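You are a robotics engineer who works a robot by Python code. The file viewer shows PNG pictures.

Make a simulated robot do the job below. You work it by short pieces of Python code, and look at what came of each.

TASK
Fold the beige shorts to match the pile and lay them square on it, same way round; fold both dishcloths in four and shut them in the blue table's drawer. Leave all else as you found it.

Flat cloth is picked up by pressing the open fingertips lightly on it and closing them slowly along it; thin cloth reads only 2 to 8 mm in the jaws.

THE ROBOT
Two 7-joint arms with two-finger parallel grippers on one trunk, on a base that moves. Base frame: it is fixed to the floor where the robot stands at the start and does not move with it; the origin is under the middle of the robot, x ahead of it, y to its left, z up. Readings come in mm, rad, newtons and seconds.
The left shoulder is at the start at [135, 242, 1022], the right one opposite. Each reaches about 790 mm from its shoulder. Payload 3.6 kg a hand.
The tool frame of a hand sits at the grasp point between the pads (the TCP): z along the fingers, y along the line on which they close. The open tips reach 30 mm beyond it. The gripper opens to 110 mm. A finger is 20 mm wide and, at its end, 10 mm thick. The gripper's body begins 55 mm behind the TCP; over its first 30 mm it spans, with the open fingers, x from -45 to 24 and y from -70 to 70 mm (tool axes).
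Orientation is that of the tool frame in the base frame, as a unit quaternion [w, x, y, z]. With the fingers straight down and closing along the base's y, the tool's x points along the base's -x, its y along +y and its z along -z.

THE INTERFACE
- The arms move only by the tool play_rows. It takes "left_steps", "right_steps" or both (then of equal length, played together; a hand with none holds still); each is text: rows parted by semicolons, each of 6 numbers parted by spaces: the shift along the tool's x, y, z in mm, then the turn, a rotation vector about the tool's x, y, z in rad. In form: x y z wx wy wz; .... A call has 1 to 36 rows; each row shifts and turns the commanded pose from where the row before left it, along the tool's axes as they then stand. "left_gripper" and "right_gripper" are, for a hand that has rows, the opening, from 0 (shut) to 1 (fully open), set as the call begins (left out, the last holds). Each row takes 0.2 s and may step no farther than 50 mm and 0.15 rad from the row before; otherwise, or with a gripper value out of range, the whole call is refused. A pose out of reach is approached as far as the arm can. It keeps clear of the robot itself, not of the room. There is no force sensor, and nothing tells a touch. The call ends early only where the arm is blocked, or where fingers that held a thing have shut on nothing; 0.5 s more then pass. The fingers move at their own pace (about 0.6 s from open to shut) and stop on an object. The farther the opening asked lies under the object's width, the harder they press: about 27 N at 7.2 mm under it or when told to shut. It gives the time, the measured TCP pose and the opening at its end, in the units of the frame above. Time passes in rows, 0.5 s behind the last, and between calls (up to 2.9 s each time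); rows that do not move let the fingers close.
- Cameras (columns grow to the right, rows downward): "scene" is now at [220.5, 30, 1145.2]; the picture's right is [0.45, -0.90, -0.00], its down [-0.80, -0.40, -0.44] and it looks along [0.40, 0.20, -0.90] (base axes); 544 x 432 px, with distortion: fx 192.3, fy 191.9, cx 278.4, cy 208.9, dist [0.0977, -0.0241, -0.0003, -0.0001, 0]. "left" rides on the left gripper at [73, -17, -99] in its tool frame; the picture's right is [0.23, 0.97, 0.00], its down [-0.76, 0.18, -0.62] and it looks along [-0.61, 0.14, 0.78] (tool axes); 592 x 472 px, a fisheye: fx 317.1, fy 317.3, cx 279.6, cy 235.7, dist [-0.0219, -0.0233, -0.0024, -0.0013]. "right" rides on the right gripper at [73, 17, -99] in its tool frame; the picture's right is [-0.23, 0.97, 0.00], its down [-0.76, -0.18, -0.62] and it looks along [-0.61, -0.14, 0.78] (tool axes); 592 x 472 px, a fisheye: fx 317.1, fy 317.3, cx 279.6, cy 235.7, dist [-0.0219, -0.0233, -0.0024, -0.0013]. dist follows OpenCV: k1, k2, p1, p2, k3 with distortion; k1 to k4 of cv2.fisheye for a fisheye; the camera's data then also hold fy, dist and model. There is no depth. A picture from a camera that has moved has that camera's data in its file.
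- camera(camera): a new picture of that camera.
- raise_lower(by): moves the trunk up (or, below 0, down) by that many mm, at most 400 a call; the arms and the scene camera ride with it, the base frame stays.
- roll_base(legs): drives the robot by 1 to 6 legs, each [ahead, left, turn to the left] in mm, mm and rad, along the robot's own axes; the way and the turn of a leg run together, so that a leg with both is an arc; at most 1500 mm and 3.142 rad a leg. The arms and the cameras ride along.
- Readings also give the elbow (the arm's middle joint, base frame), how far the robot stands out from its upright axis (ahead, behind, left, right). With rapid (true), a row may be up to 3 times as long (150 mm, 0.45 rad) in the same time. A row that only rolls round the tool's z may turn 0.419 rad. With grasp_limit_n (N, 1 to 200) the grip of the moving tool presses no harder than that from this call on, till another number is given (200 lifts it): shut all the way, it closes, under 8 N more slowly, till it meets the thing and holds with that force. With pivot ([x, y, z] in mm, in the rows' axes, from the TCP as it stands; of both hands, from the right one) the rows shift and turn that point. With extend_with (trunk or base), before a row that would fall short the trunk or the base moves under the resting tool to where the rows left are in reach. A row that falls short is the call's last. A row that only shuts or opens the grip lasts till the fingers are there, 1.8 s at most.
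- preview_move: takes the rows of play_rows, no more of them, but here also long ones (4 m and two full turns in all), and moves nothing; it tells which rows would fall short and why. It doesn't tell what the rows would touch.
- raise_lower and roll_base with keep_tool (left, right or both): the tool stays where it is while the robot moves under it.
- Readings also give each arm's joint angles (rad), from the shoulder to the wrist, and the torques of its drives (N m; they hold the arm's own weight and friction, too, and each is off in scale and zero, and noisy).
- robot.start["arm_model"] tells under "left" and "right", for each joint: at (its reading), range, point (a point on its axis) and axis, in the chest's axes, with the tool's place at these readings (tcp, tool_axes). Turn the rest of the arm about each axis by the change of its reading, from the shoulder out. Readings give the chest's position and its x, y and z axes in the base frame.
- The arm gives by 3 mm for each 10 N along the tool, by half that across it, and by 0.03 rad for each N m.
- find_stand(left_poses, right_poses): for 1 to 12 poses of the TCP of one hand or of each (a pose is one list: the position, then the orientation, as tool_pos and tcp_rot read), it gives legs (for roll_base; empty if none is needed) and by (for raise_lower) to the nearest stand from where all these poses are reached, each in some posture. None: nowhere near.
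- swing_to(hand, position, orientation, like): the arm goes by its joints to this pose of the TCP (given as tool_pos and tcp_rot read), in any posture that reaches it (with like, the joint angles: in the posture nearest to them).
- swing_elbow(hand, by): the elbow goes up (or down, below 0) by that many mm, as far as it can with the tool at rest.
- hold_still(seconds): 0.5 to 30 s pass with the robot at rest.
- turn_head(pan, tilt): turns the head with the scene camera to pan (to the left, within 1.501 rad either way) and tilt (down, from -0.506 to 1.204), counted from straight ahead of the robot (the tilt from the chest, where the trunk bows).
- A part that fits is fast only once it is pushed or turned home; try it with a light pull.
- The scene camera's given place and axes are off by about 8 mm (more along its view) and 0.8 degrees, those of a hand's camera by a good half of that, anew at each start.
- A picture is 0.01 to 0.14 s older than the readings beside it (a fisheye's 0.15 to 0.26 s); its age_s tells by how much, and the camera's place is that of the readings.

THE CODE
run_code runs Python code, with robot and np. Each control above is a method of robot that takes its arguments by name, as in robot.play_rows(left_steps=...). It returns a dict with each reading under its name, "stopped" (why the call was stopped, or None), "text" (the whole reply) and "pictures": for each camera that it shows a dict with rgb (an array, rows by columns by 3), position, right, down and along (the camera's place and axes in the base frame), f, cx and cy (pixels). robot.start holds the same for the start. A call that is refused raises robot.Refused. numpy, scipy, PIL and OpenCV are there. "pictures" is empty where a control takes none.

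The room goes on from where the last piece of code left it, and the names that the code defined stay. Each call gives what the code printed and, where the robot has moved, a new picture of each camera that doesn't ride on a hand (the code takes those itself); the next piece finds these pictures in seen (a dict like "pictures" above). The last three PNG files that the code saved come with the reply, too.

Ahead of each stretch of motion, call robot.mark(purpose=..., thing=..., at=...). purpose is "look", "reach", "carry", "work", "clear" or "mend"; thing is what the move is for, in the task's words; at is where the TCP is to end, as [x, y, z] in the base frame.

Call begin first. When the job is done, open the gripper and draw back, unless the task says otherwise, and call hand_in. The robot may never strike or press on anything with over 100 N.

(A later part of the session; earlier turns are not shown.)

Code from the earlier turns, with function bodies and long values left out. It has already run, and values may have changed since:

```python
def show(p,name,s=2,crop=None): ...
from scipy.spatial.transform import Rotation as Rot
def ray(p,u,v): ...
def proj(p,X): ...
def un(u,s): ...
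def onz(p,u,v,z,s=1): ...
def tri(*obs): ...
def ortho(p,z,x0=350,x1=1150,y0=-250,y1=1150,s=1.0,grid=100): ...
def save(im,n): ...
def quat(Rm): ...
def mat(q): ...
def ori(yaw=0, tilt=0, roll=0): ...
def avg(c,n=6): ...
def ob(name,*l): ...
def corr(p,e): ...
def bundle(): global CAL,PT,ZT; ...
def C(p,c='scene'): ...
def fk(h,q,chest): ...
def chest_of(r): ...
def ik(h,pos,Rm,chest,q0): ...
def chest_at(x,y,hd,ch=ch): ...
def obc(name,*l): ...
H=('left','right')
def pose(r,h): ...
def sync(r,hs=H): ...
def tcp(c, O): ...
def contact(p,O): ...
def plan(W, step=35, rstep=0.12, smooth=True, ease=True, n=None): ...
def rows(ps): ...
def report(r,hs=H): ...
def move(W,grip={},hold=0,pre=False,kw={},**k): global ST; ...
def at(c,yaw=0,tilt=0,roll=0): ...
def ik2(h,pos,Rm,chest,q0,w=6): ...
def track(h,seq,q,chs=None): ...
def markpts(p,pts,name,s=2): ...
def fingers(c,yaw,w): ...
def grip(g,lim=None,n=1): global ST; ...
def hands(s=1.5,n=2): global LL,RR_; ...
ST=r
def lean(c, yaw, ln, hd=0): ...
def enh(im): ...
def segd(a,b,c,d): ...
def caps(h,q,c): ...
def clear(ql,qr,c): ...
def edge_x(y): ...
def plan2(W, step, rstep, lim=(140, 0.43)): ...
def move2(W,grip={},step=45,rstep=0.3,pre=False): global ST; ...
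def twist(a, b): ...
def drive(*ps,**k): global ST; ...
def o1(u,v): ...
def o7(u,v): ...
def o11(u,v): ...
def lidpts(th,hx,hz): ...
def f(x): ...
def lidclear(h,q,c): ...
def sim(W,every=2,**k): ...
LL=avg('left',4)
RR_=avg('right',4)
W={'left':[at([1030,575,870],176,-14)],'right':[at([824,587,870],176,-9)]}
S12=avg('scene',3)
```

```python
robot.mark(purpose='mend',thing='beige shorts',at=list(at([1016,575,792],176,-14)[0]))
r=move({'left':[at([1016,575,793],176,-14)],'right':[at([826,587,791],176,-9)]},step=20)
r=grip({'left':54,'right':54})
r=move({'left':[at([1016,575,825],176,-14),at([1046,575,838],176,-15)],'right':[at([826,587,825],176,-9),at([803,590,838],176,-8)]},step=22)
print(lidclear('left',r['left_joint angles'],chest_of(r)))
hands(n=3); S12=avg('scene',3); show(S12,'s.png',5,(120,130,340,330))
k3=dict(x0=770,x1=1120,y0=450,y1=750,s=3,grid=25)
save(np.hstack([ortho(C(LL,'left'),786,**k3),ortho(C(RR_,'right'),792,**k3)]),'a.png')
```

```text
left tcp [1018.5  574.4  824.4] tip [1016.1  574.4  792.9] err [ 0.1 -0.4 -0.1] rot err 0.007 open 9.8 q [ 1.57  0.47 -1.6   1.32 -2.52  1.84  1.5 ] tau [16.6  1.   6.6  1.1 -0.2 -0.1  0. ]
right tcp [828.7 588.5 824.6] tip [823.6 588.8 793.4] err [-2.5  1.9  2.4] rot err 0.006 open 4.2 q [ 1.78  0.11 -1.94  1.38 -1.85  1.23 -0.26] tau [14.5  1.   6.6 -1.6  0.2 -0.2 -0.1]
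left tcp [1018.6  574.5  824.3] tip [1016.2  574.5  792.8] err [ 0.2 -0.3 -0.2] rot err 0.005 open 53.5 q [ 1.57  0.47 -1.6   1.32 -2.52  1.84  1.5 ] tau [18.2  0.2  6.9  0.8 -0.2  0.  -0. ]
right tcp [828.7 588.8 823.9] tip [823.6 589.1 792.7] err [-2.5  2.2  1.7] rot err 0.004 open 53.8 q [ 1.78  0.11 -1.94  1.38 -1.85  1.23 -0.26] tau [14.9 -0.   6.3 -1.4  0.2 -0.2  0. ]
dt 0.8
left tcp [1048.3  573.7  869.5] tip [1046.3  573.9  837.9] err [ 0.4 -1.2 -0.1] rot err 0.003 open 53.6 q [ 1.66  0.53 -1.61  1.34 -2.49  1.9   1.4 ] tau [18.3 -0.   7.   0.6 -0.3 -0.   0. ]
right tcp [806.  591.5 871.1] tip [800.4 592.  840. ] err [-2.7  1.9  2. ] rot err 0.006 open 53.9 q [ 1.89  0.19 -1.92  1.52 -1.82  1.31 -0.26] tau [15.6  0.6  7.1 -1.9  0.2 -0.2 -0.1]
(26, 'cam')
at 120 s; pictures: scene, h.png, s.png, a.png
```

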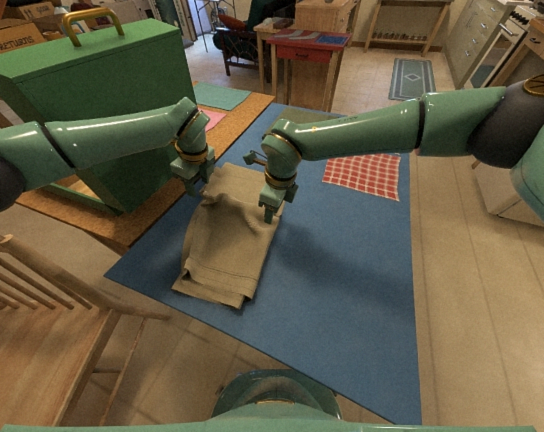

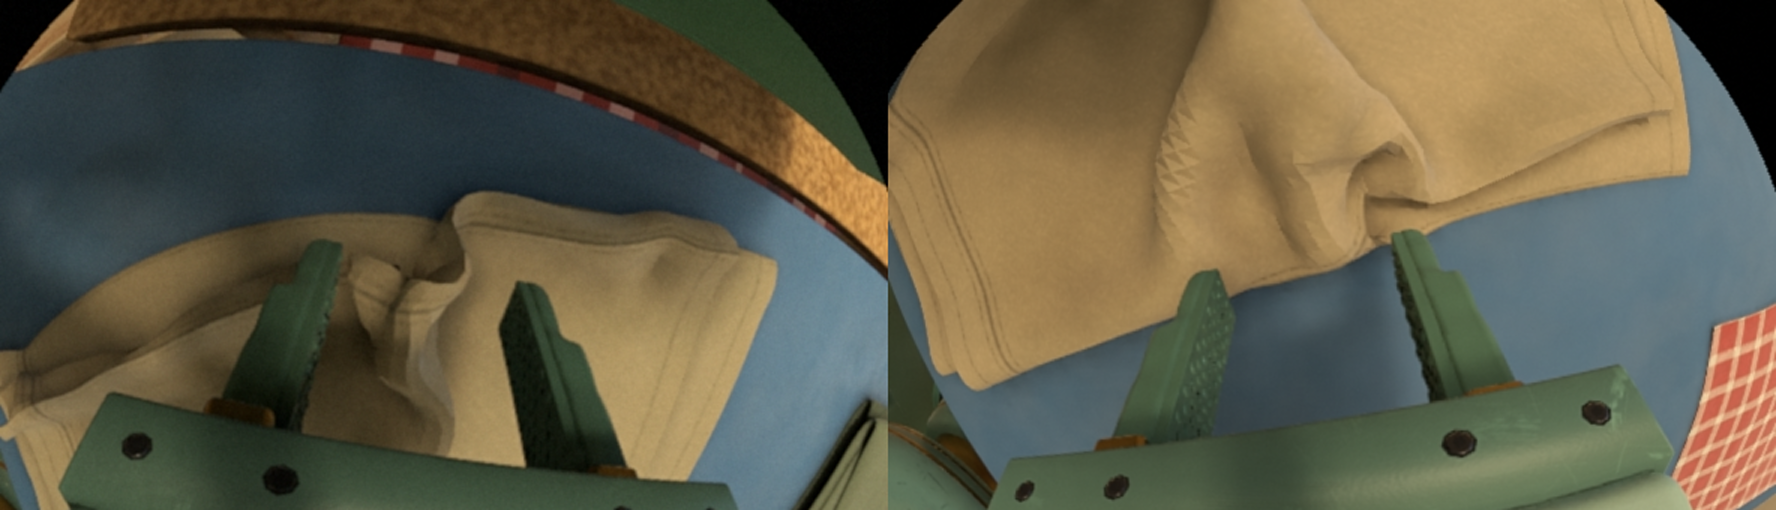

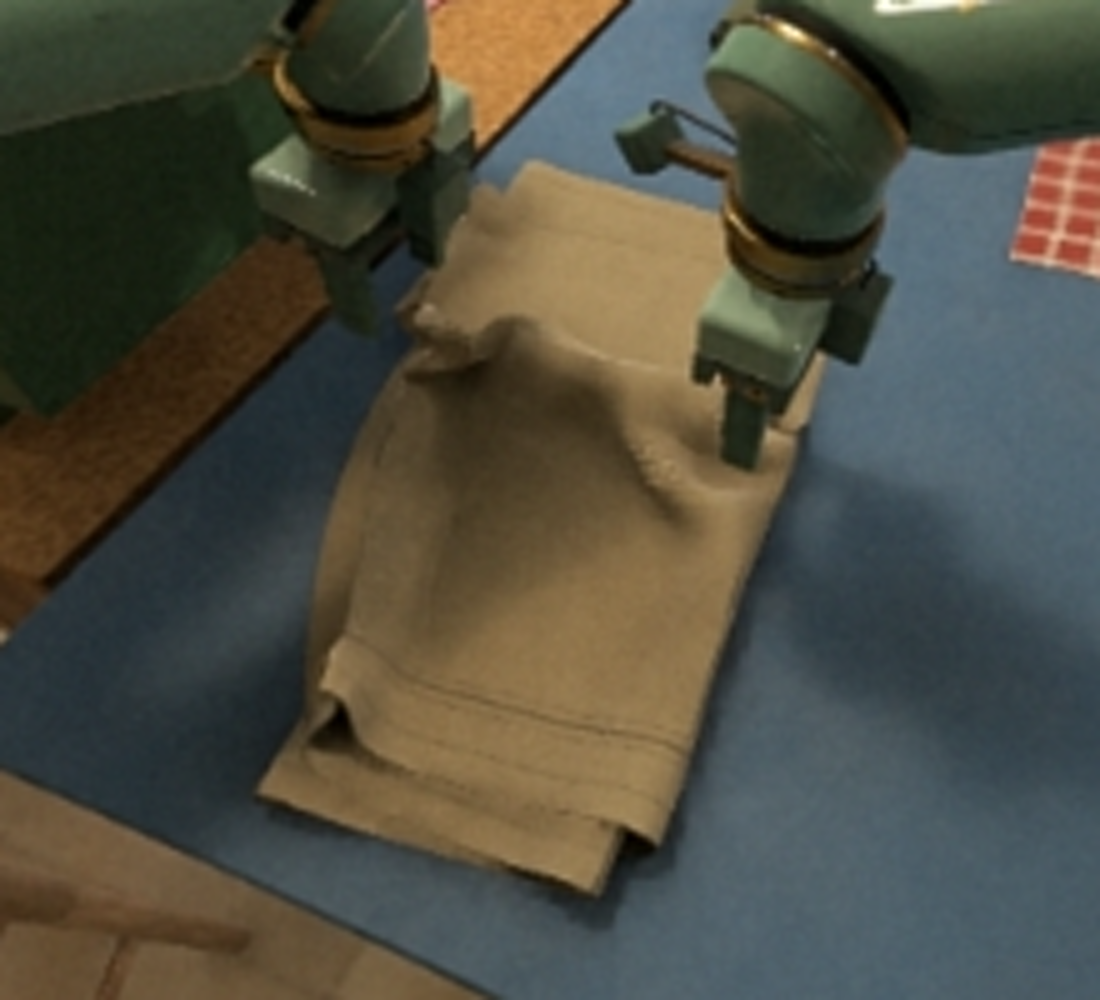

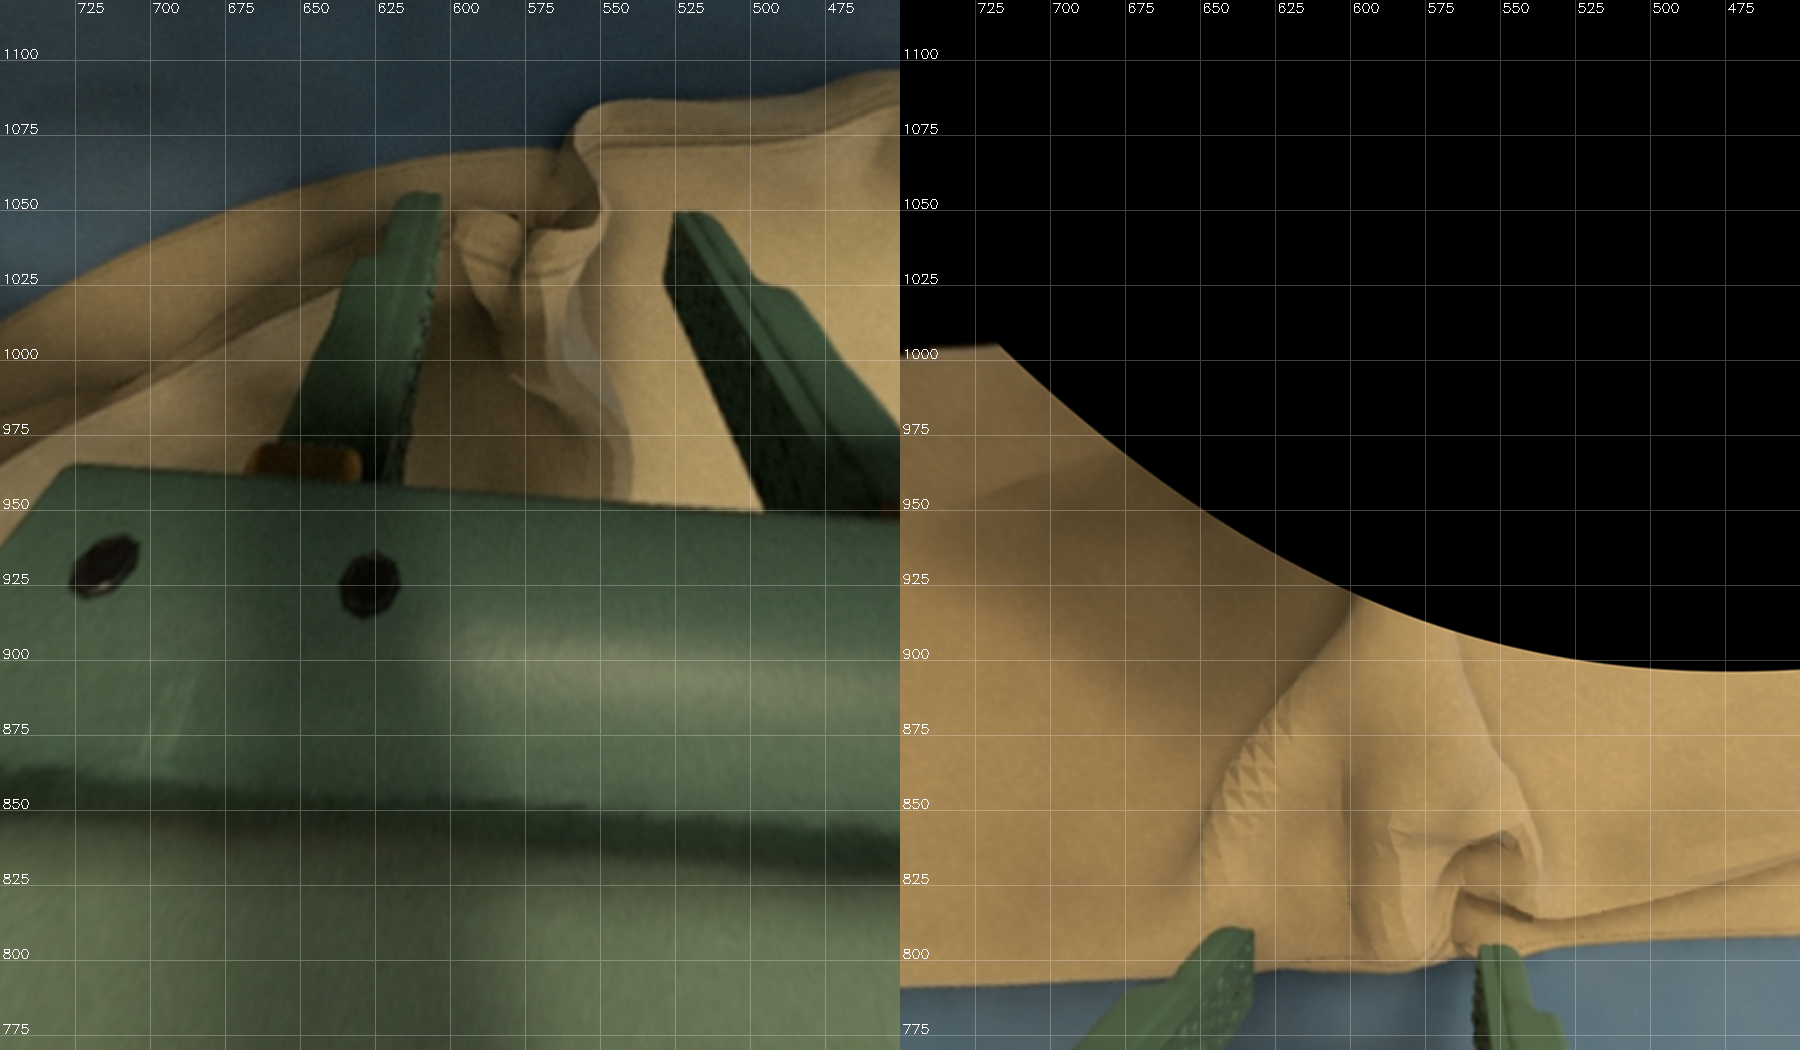

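```python
sync(ST)
W={'left':[at([1053,594,812],176,-15),at([1053,593,792],176,-15),at([1053,583,788],176,-15)],
   'right':[lean([811,591,820],176,2),lean([811,591,800],176,2),lean([811,591,789],176,2)]}
robot.mark(purpose='mend',thing='beige shorts',at=list(W['right'][-1][0]))
r=move(W,step=14,grip={'left':46,'right':54})
LL=avg('left',3); RR_=avg('right',3)
show(LL,'l.png',5,(150,90,450,280)); show(RR_,'r.png',5,(150,90,450,280))
```

```text
left tcp [1054.5  583.7  820.1] tip [1052.9  583.7  788.5] err [-0.4  0.8  0.5] rot err 0.010 open 45.4 q [ 1.56  0.54 -1.61  1.33 -2.53  1.8   1.46] tau [16.5  0.6  6.6  1.2 -0.2 -0.2 -0. ]
right tcp [810.2 591.6 819.9] tip [804.4 592.1 789.7] err [0.2 0.6 0.9] rot err 0.003 open 53.9 q [ 1.8   0.08 -1.99  1.36 -1.83  1.34 -0.3 ] tau [15.   0.5  5.8 -1.6  0.1 -0.2 -0. ]
at 121 s; pictures: scene, l.png, r.png
```

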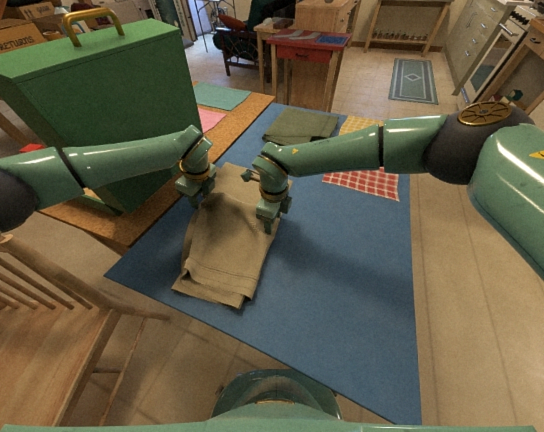

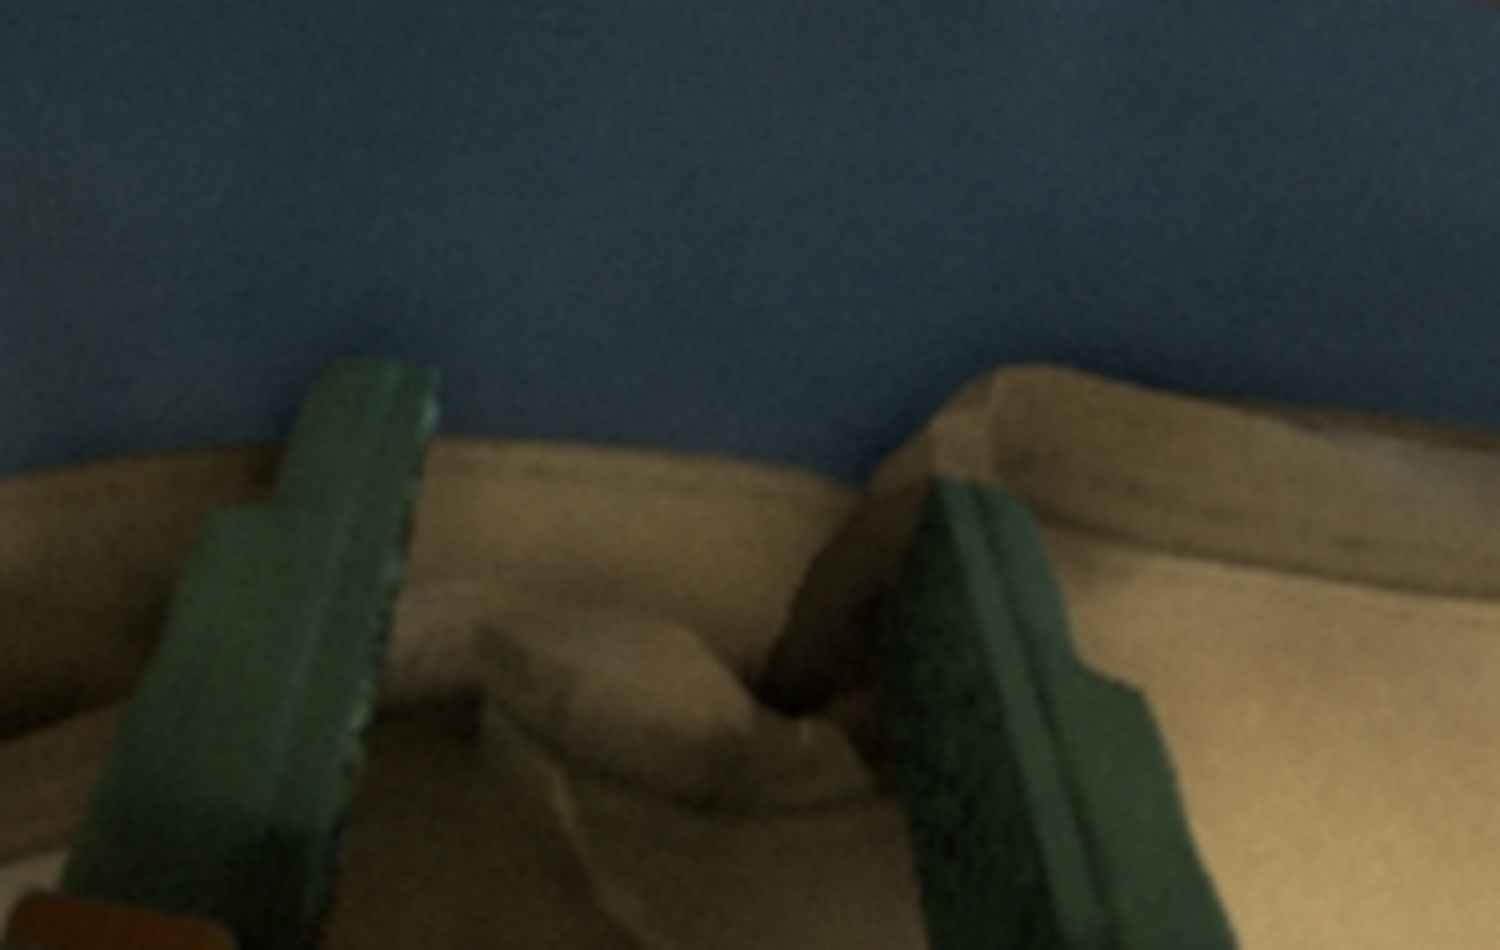

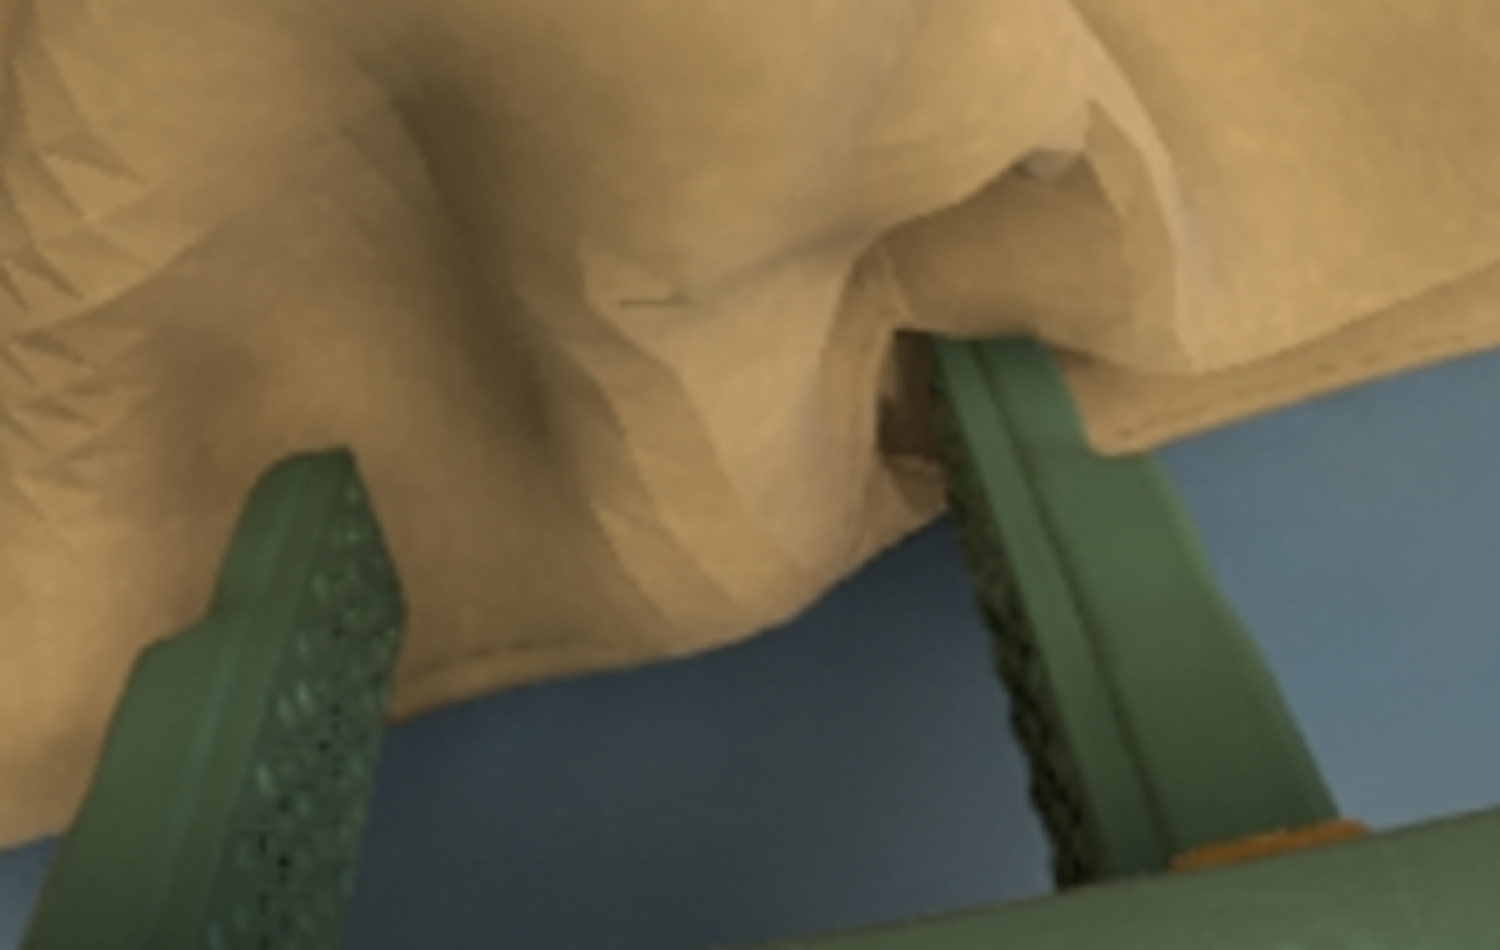

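```python
W={'left':[at([1055,586,804],176,-15),at([1056,610,804],176,-15),at([1056,611,787],176,-15),at([1055,600,786],176,-15),at([1054,585,786],176,-15)]}
r=move(W,step=11,smooth=False,ease=False)
LL=avg('left',3); show(LL,'l.png',5,(150,90,450,280))
```

```text
left tcp [1056.1  585.3  817.7] tip [1054.4  585.4  786.1] err [0.2 0.4 0.1] rot err 0.008 open 45.5 q [ 1.56  0.55 -1.61  1.33 -2.53  1.8   1.46] tau [17.9  1.2  7.1  1.1 -0.4 -0.2  0. ]
at 123 s; pictures: scene, l.png
```

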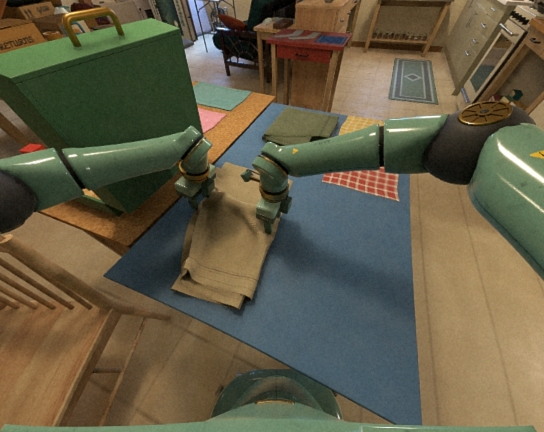

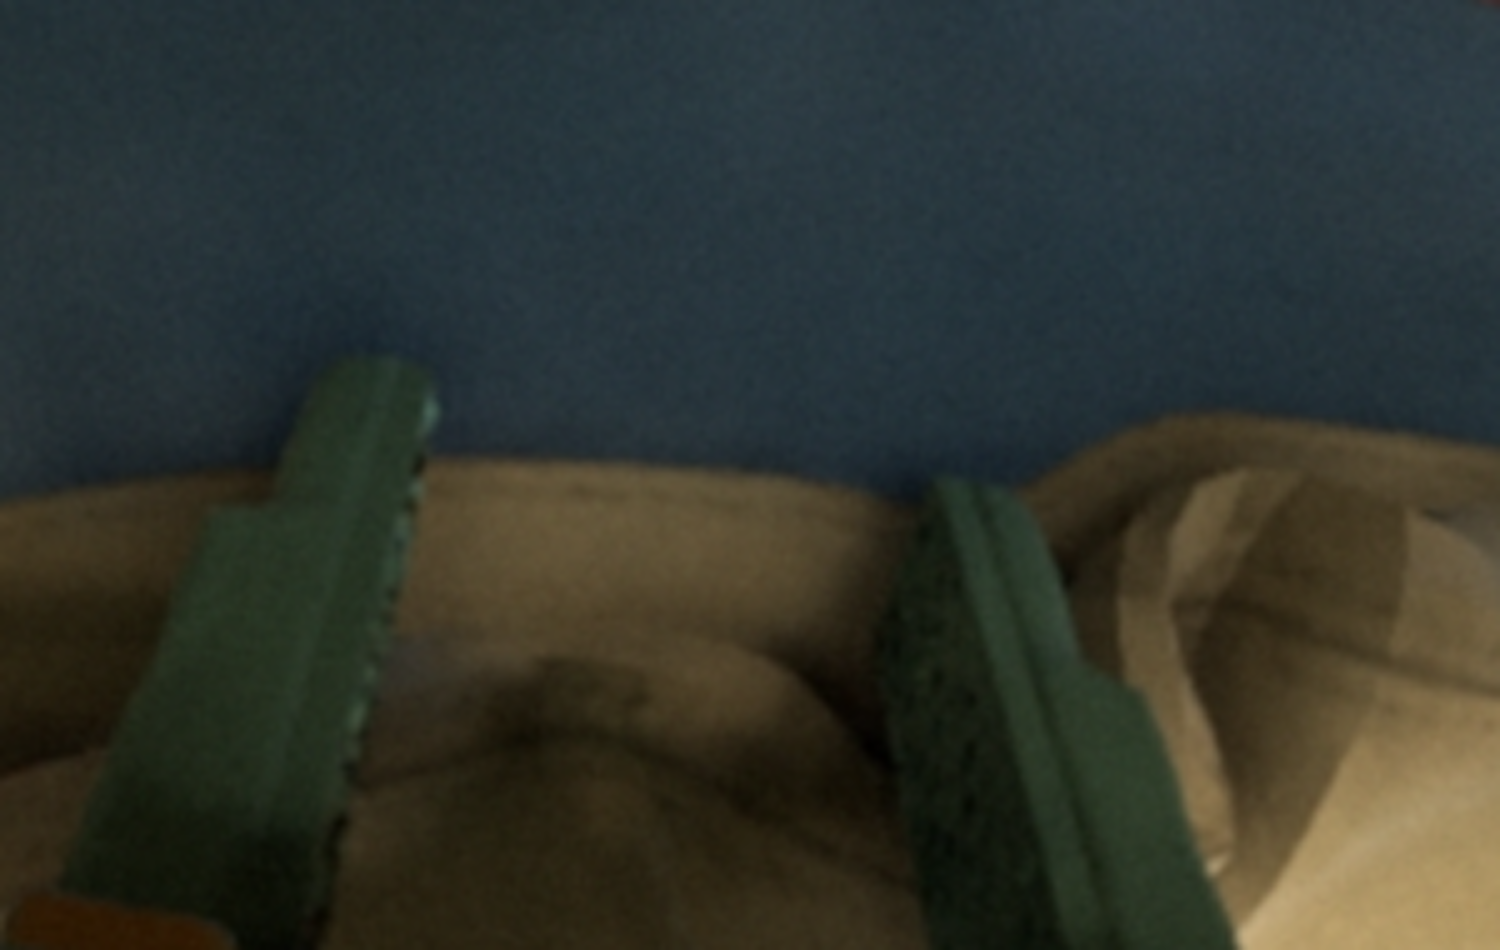

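```python
r=move({'left':[at([1052,585,779.5],176,-15)],'right':[lean([811,591,784],176,2)]},step=14)
```

```text
left tcp [1054.5  585.4  815. ] tip [1053.   585.3  783.4] err [0.6 0.5 3.9] rot err 0.014 open 45.5 q [ 1.55  0.54 -1.61  1.33 -2.53  1.79  1.47] tau [14.1 -0.   5.2  1.4  0.4 -0.1 -0. ]
right tcp [810.2 591.6 818.2] tip [804.1 592.  788. ] err [0.2 0.6 4.2] rot err 0.004 open 53.9 q [ 1.8   0.08 -1.99  1.36 -1.83  1.33 -0.3 ] tau [11.5 -0.2  3.6 -1.4  0.2 -0.2 -0. ]
at 124 s; pictures: scene
```

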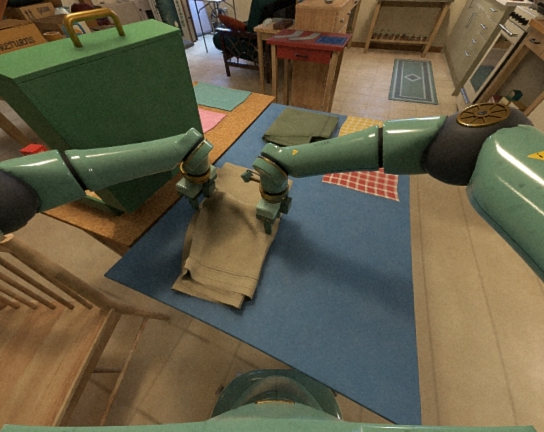

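```python
r=grip({'left':0,'right':0},lim=7)
LL=avg('left',3); RR_=avg('right',3)
show(LL,'l.png',3.5,(100,60,520,280)); show(RR_,'r.png',3.5,(100,60,520,280))
```

```text
left tcp [1053.4  585.4  815. ] tip [1051.6  585.4  783.4] err [-0.5  0.5  3.9] rot err 0.007 open 3.8 q [ 1.55  0.54 -1.61  1.33 -2.53  1.79  1.47] tau [14.7  0.1  5.   1.   0.2  0.1 -0.1]
right tcp [809.8 592.3 818.1] tip [804.  592.8 787.9] err [-0.2  1.3  4.1] rot err 0.003 open 20.6 q [ 1.8   0.08 -1.99  1.36 -1.83  1.34 -0.3 ] tau [11.9 -0.   3.4 -1.7  0.  -0.2 -0.1]
dt 3.4
at 127 s; pictures: scene, l.png, r.png
```

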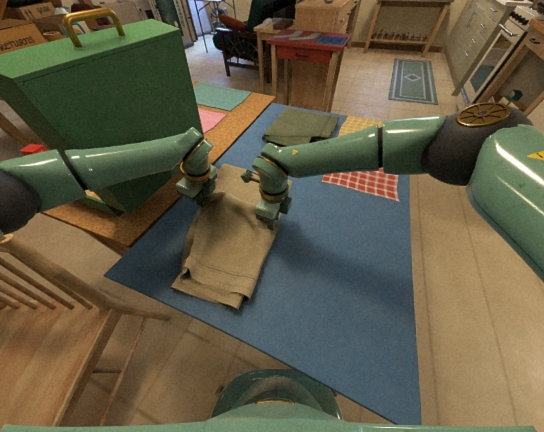

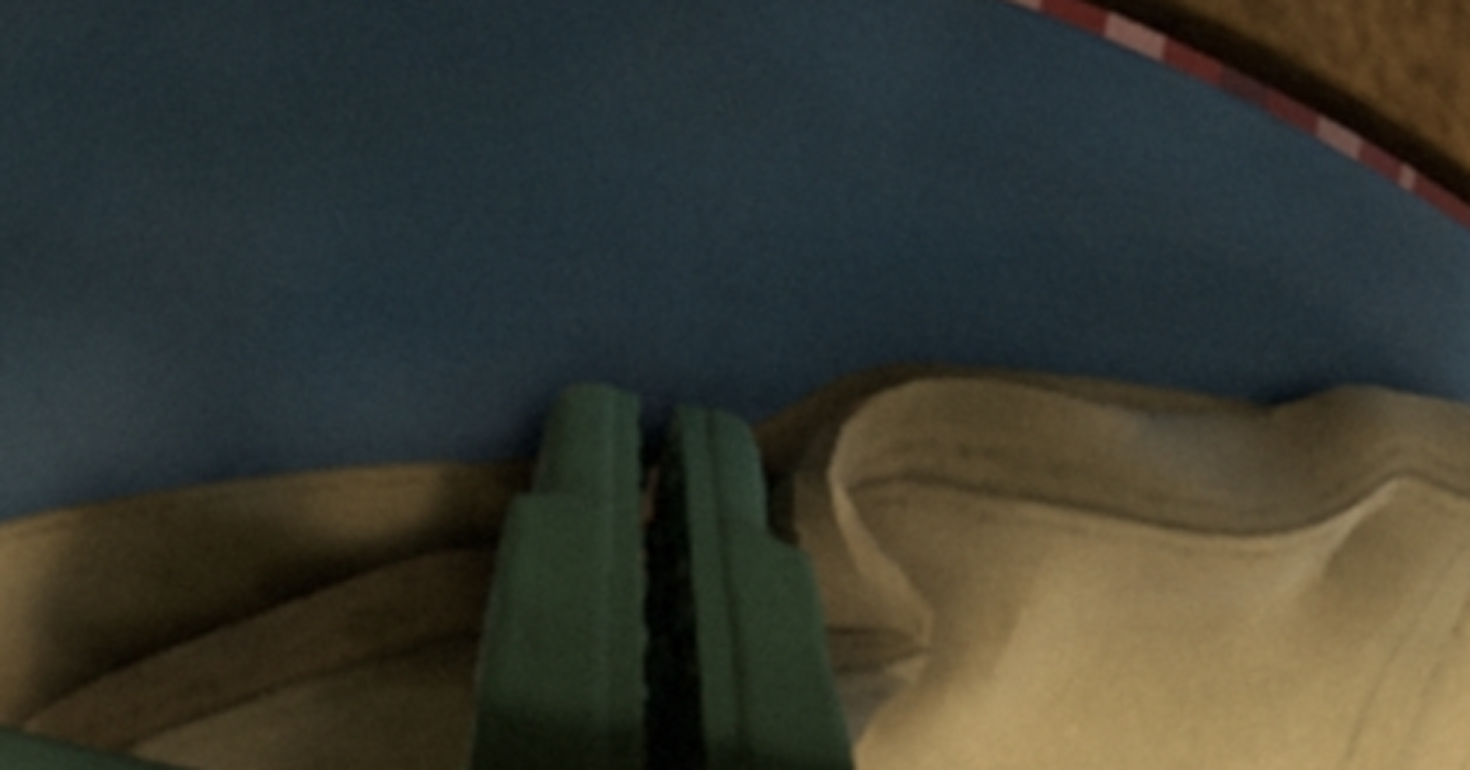

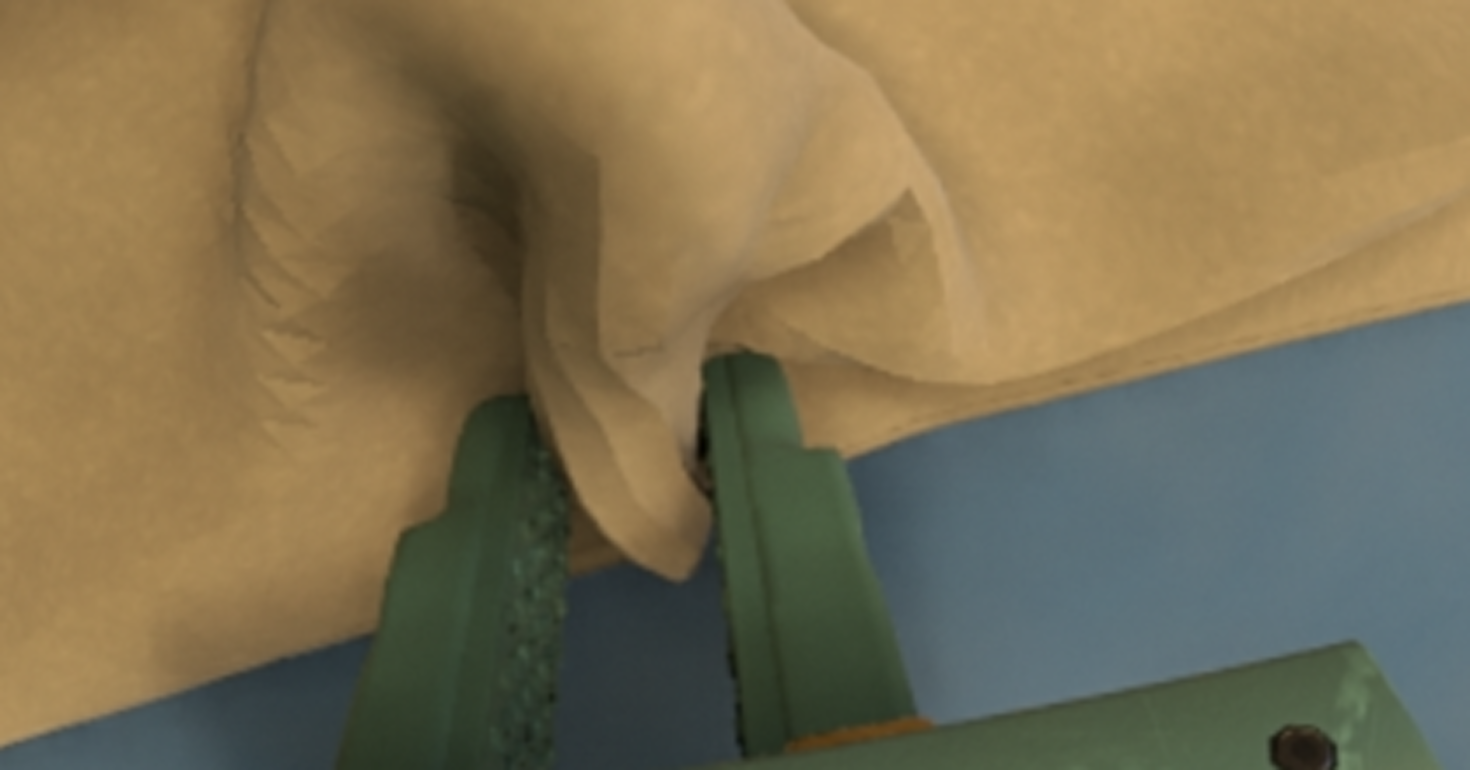

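```python
r=grip({'left':0,'right':0},lim=200)
W={'left':[at([1046,585,830],176,-16),at([1032,585,890],176,-17)],'right':[lean([806,591,832],176,4),lean([793,591,892],176,6)]}
sim(W,step=20,every=3)
robot.mark(purpose='carry',thing='beige shorts',at=list(W['right'][-1][0]))
r=move(W,step=20)
hands(); S12=avg('scene',3); show(S12,'s.png',5,(120,110,340,310))
```

```text
left tcp [1053.4  585.4  815. ] tip [1051.6  585.4  783.4] err [-0.5  0.5  3.9] rot err 0.007 open 3.8 q [ 1.55  0.54 -1.61  1.33 -2.53  1.79  1.47] tau [14.6  0.6  5.1  1.2  0.2  0.2 -0. ]
right tcp [810.3 591.7 819. ] tip [804.9 592.1 788.8] err [0.3 0.7 5. ] rot err 0.005 open 8.9 q [ 1.8   0.08 -2.    1.36 -1.83  1.34 -0.3 ] tau [11.8 -0.   4.  -1.7  0.  -0.2 -0. ]
dt 1.0
0 [[1062.0, 584.0, 782.0], [811.0, 591.0, 784.0]] lid (29, 'cam') arms (68, 'wrist', 'cam') {'left': np.float64(0.0), 'right': np.float64(0.0)} [1105.  839. 1099.]
3 [[1056.0, 584.0, 828.0], [807.0, 591.0, 827.0]] lid (29, 'cam') arms (69, 'wrist', 'cam') {'left': np.float64(0.0), 'right': np.float64(0.0)} [1108.  840. 1129.]
6 [[1044.0, 584.0, 884.0], [795.0, 591.0, 883.0]] lid (35, 'cam') arms (69, 'wrist', 'cam') {'left': np.float64(0.0), 'right': np.float64(0.0)} [1105.  841. 1163.]
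7 [[1042.0, 584.0, 893.0], [793.0, 591.0, 892.0]] lid (36, 'fore') arms (68, 'wrist', 'cam') {'left': np.float64(0.0), 'right': np.float64(0.0)} [1104.  841. 1169.]
left tcp [1032.2  585.4  920.8] tip [1031.6  585.4  889.2] err [-0.6  0.5 -0.8] rot err 0.007 open 3.0 q [ 1.78  0.54 -1.65  1.46 -2.5   2.03  1.43] tau [17.9  0.1  7.6  0.  -0.4 -0.1 -0. ]
right tcp [789.9 591.4 921.7] tip [782.8 592.2 890.9] err [ 0.   0.4 -0.1] rot err 0.011 open 7.7 q [ 2.    0.22 -1.9   1.56 -1.76  1.43 -0.32] tau [16.   0.2  7.9 -1.9  0.2 -0.1 -0. ]
at 130 s; pictures: scene, h.png, s.png
```

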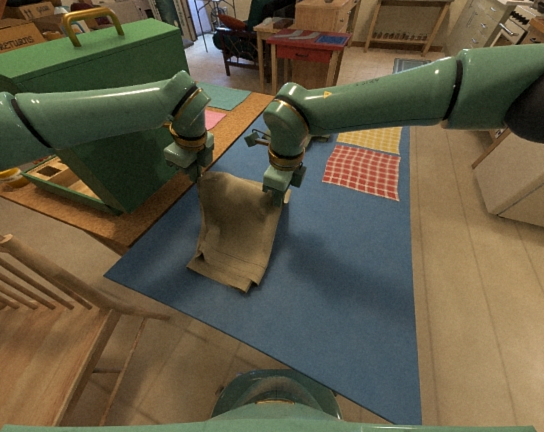

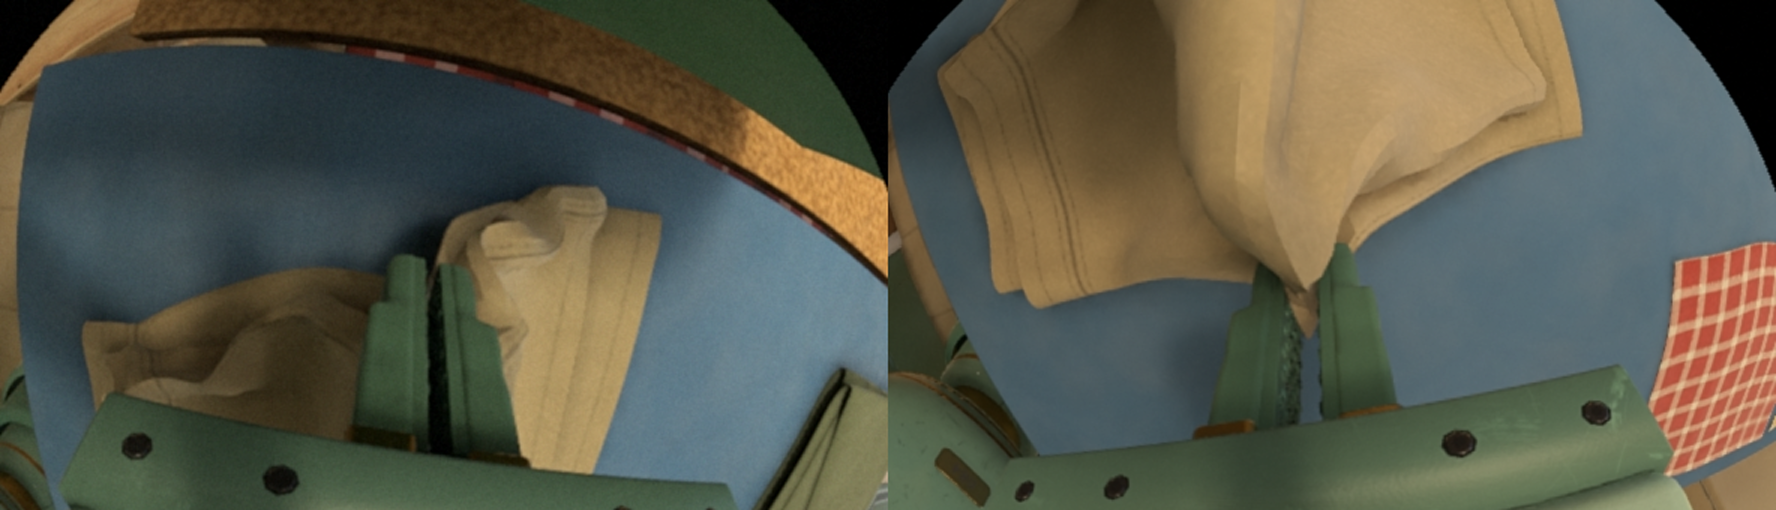

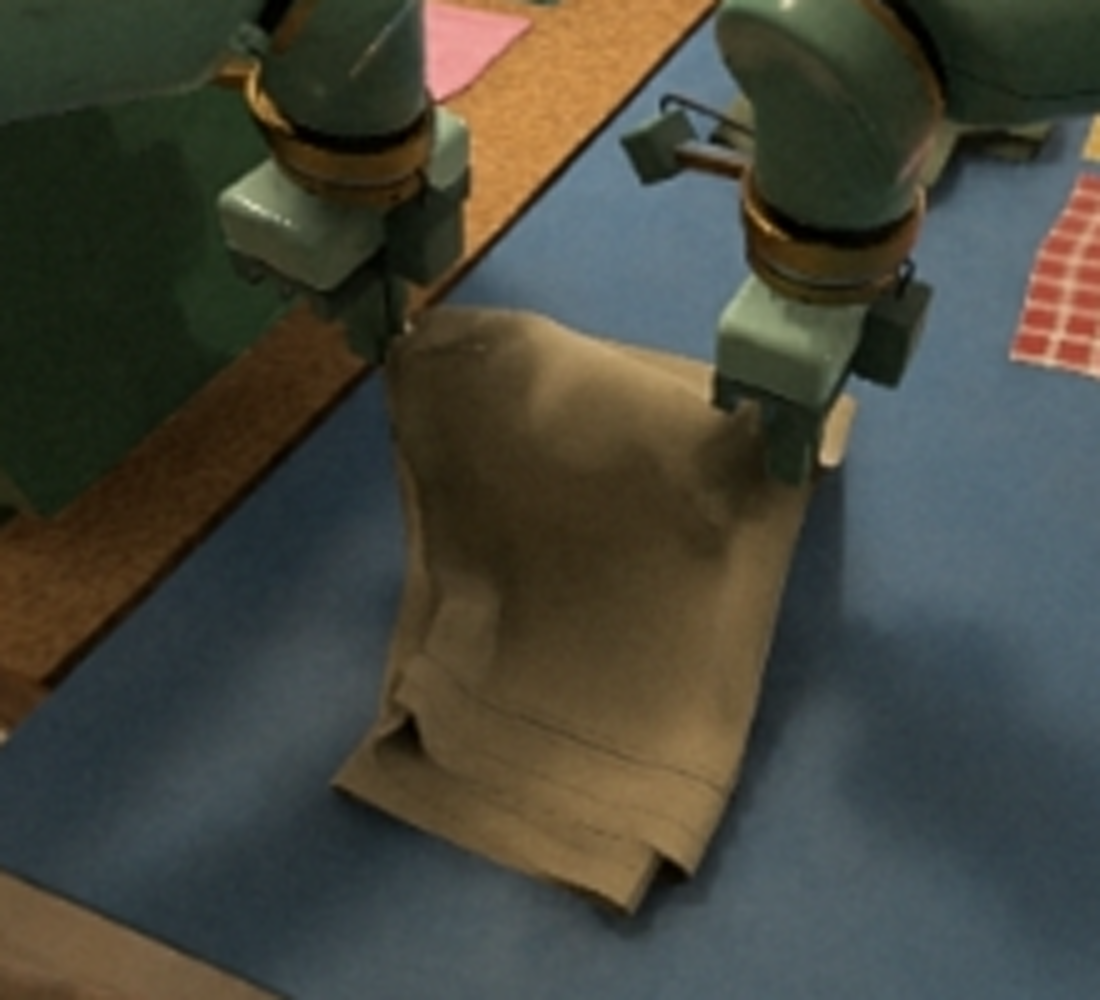

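```python
def pair(mid,ang,d=249,ll=16,lr=6,fw=0):
    # both tips on a line at angle ang (deg, from the right hand to the left), leaning along it by ll, lr and forward by fw
    u=np.array([np.cos(np.radians(ang)),np.sin(np.radians(ang)),0]); out={}
    for h,sg,ln in (('left',1,ll),('right',-1,lr)):
        O=Rot.from_rotvec(-u*np.radians(fw)).as_matrix()@lean([0,0,0],ang+180,ln,ang)[1]
        out[h]=(np.array(mid,float)+sg*d/2*u-30*O[:,2],O)
    return out
def pairs(*ps): return {h:[p[h] for p in ps] for h in H}
print(pair([0,0,0],90,fw=20)['left'][1][:,2])
W=pairs(pair([895,590,980],-2),pair([860,600,1065],2),pair([792,648,1125],17,ll=14))
sim(W,step=25,every=3); move(W,pre=True,step=25)
```

```text
[ 0.329  0.276 -0.903]
0 [[1042.0, 584.0, 893.0], [793.0, 591.0, 892.0]] lid (35, 'fore') arms (68, 'wrist', 'cam') {'left': np.float64(0.0), 'right': np.float64(0.0)} [1106.  841. 1166.]
3 [[1030.0, 585.0, 943.0], [782.0, 593.0, 942.0]] lid (40, 'cam') arms (69, 'wrist', 'cam') {'left': np.float64(0.0), 'right': np.float64(0.0)} [1099.  843. 1197.]
6 [[1010.0, 588.0, 1008.0], [761.0, 595.0, 1008.0]] lid (50, 'cam') arms (70, 'wrist', 'cam') {'left': np.float64(0.0), 'right': np.float64(0.0)} [1084.  845. 1234.]
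9 [[983.0, 605.0, 1067.0], [734.0, 596.0, 1067.0]] lid (95, 'cam') arms (70, 'wrist', 'cam') {'left': np.float64(0.0), 'right': np.float64(0.0)} [1067.  853. 1272.]
12 [[946.0, 642.0, 1106.0], [702.0, 603.0, 1106.0]] lid (149, 'cam') arms (71, 'wrist', 'cam') {'left': np.float64(0.1), 'right': np.float64(0.0)} [1058.  868. 1300.]
15 [[911.0, 684.0, 1125.0], [673.0, 612.0, 1125.0]] lid (184, 'elbow') arms (76, 'wrist', 'cam') {'left': np.float64(0.1), 'right': np.float64(0.0)} [1056.  881. 1315.]
15 rows: every row is in reach
at 130 s; pictures: scene
```

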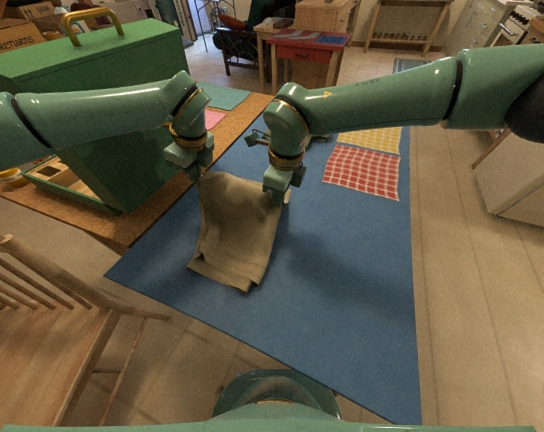

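```python
robot.mark(purpose='carry',thing='beige shorts',at=list(W['right'][-1][0]))
r=move(W,step=22)
hands(); S12=avg('scene',3); show(S12,'s.png',2.5)
```

```text
left tcp [ 901.5  683.3 1153. ] tip [ 899.4  682.5 1121.5] err [-2.6  1.  -1.1] rot err 0.010 open 2.9 q [ 2.36  0.41 -1.64  1.63 -2.12  2.51  1.78] tau [14.7  0.4  6.5 -2.8 -0.1  0.2 -0. ]
right tcp [ 670.8  612.5 1155.1] tip [ 664.2  610.4 1124.2] err [0.9 1.8 0.3] rot err 0.006 open 6.4 q [ 2.48  0.55 -1.78  1.71 -1.54  1.91 -1.03] tau [11.9 -0.8  6.5 -3.9  0.2 -0.1 -0.2]
at 136 s; pictures: scene, h.png, s.png
```

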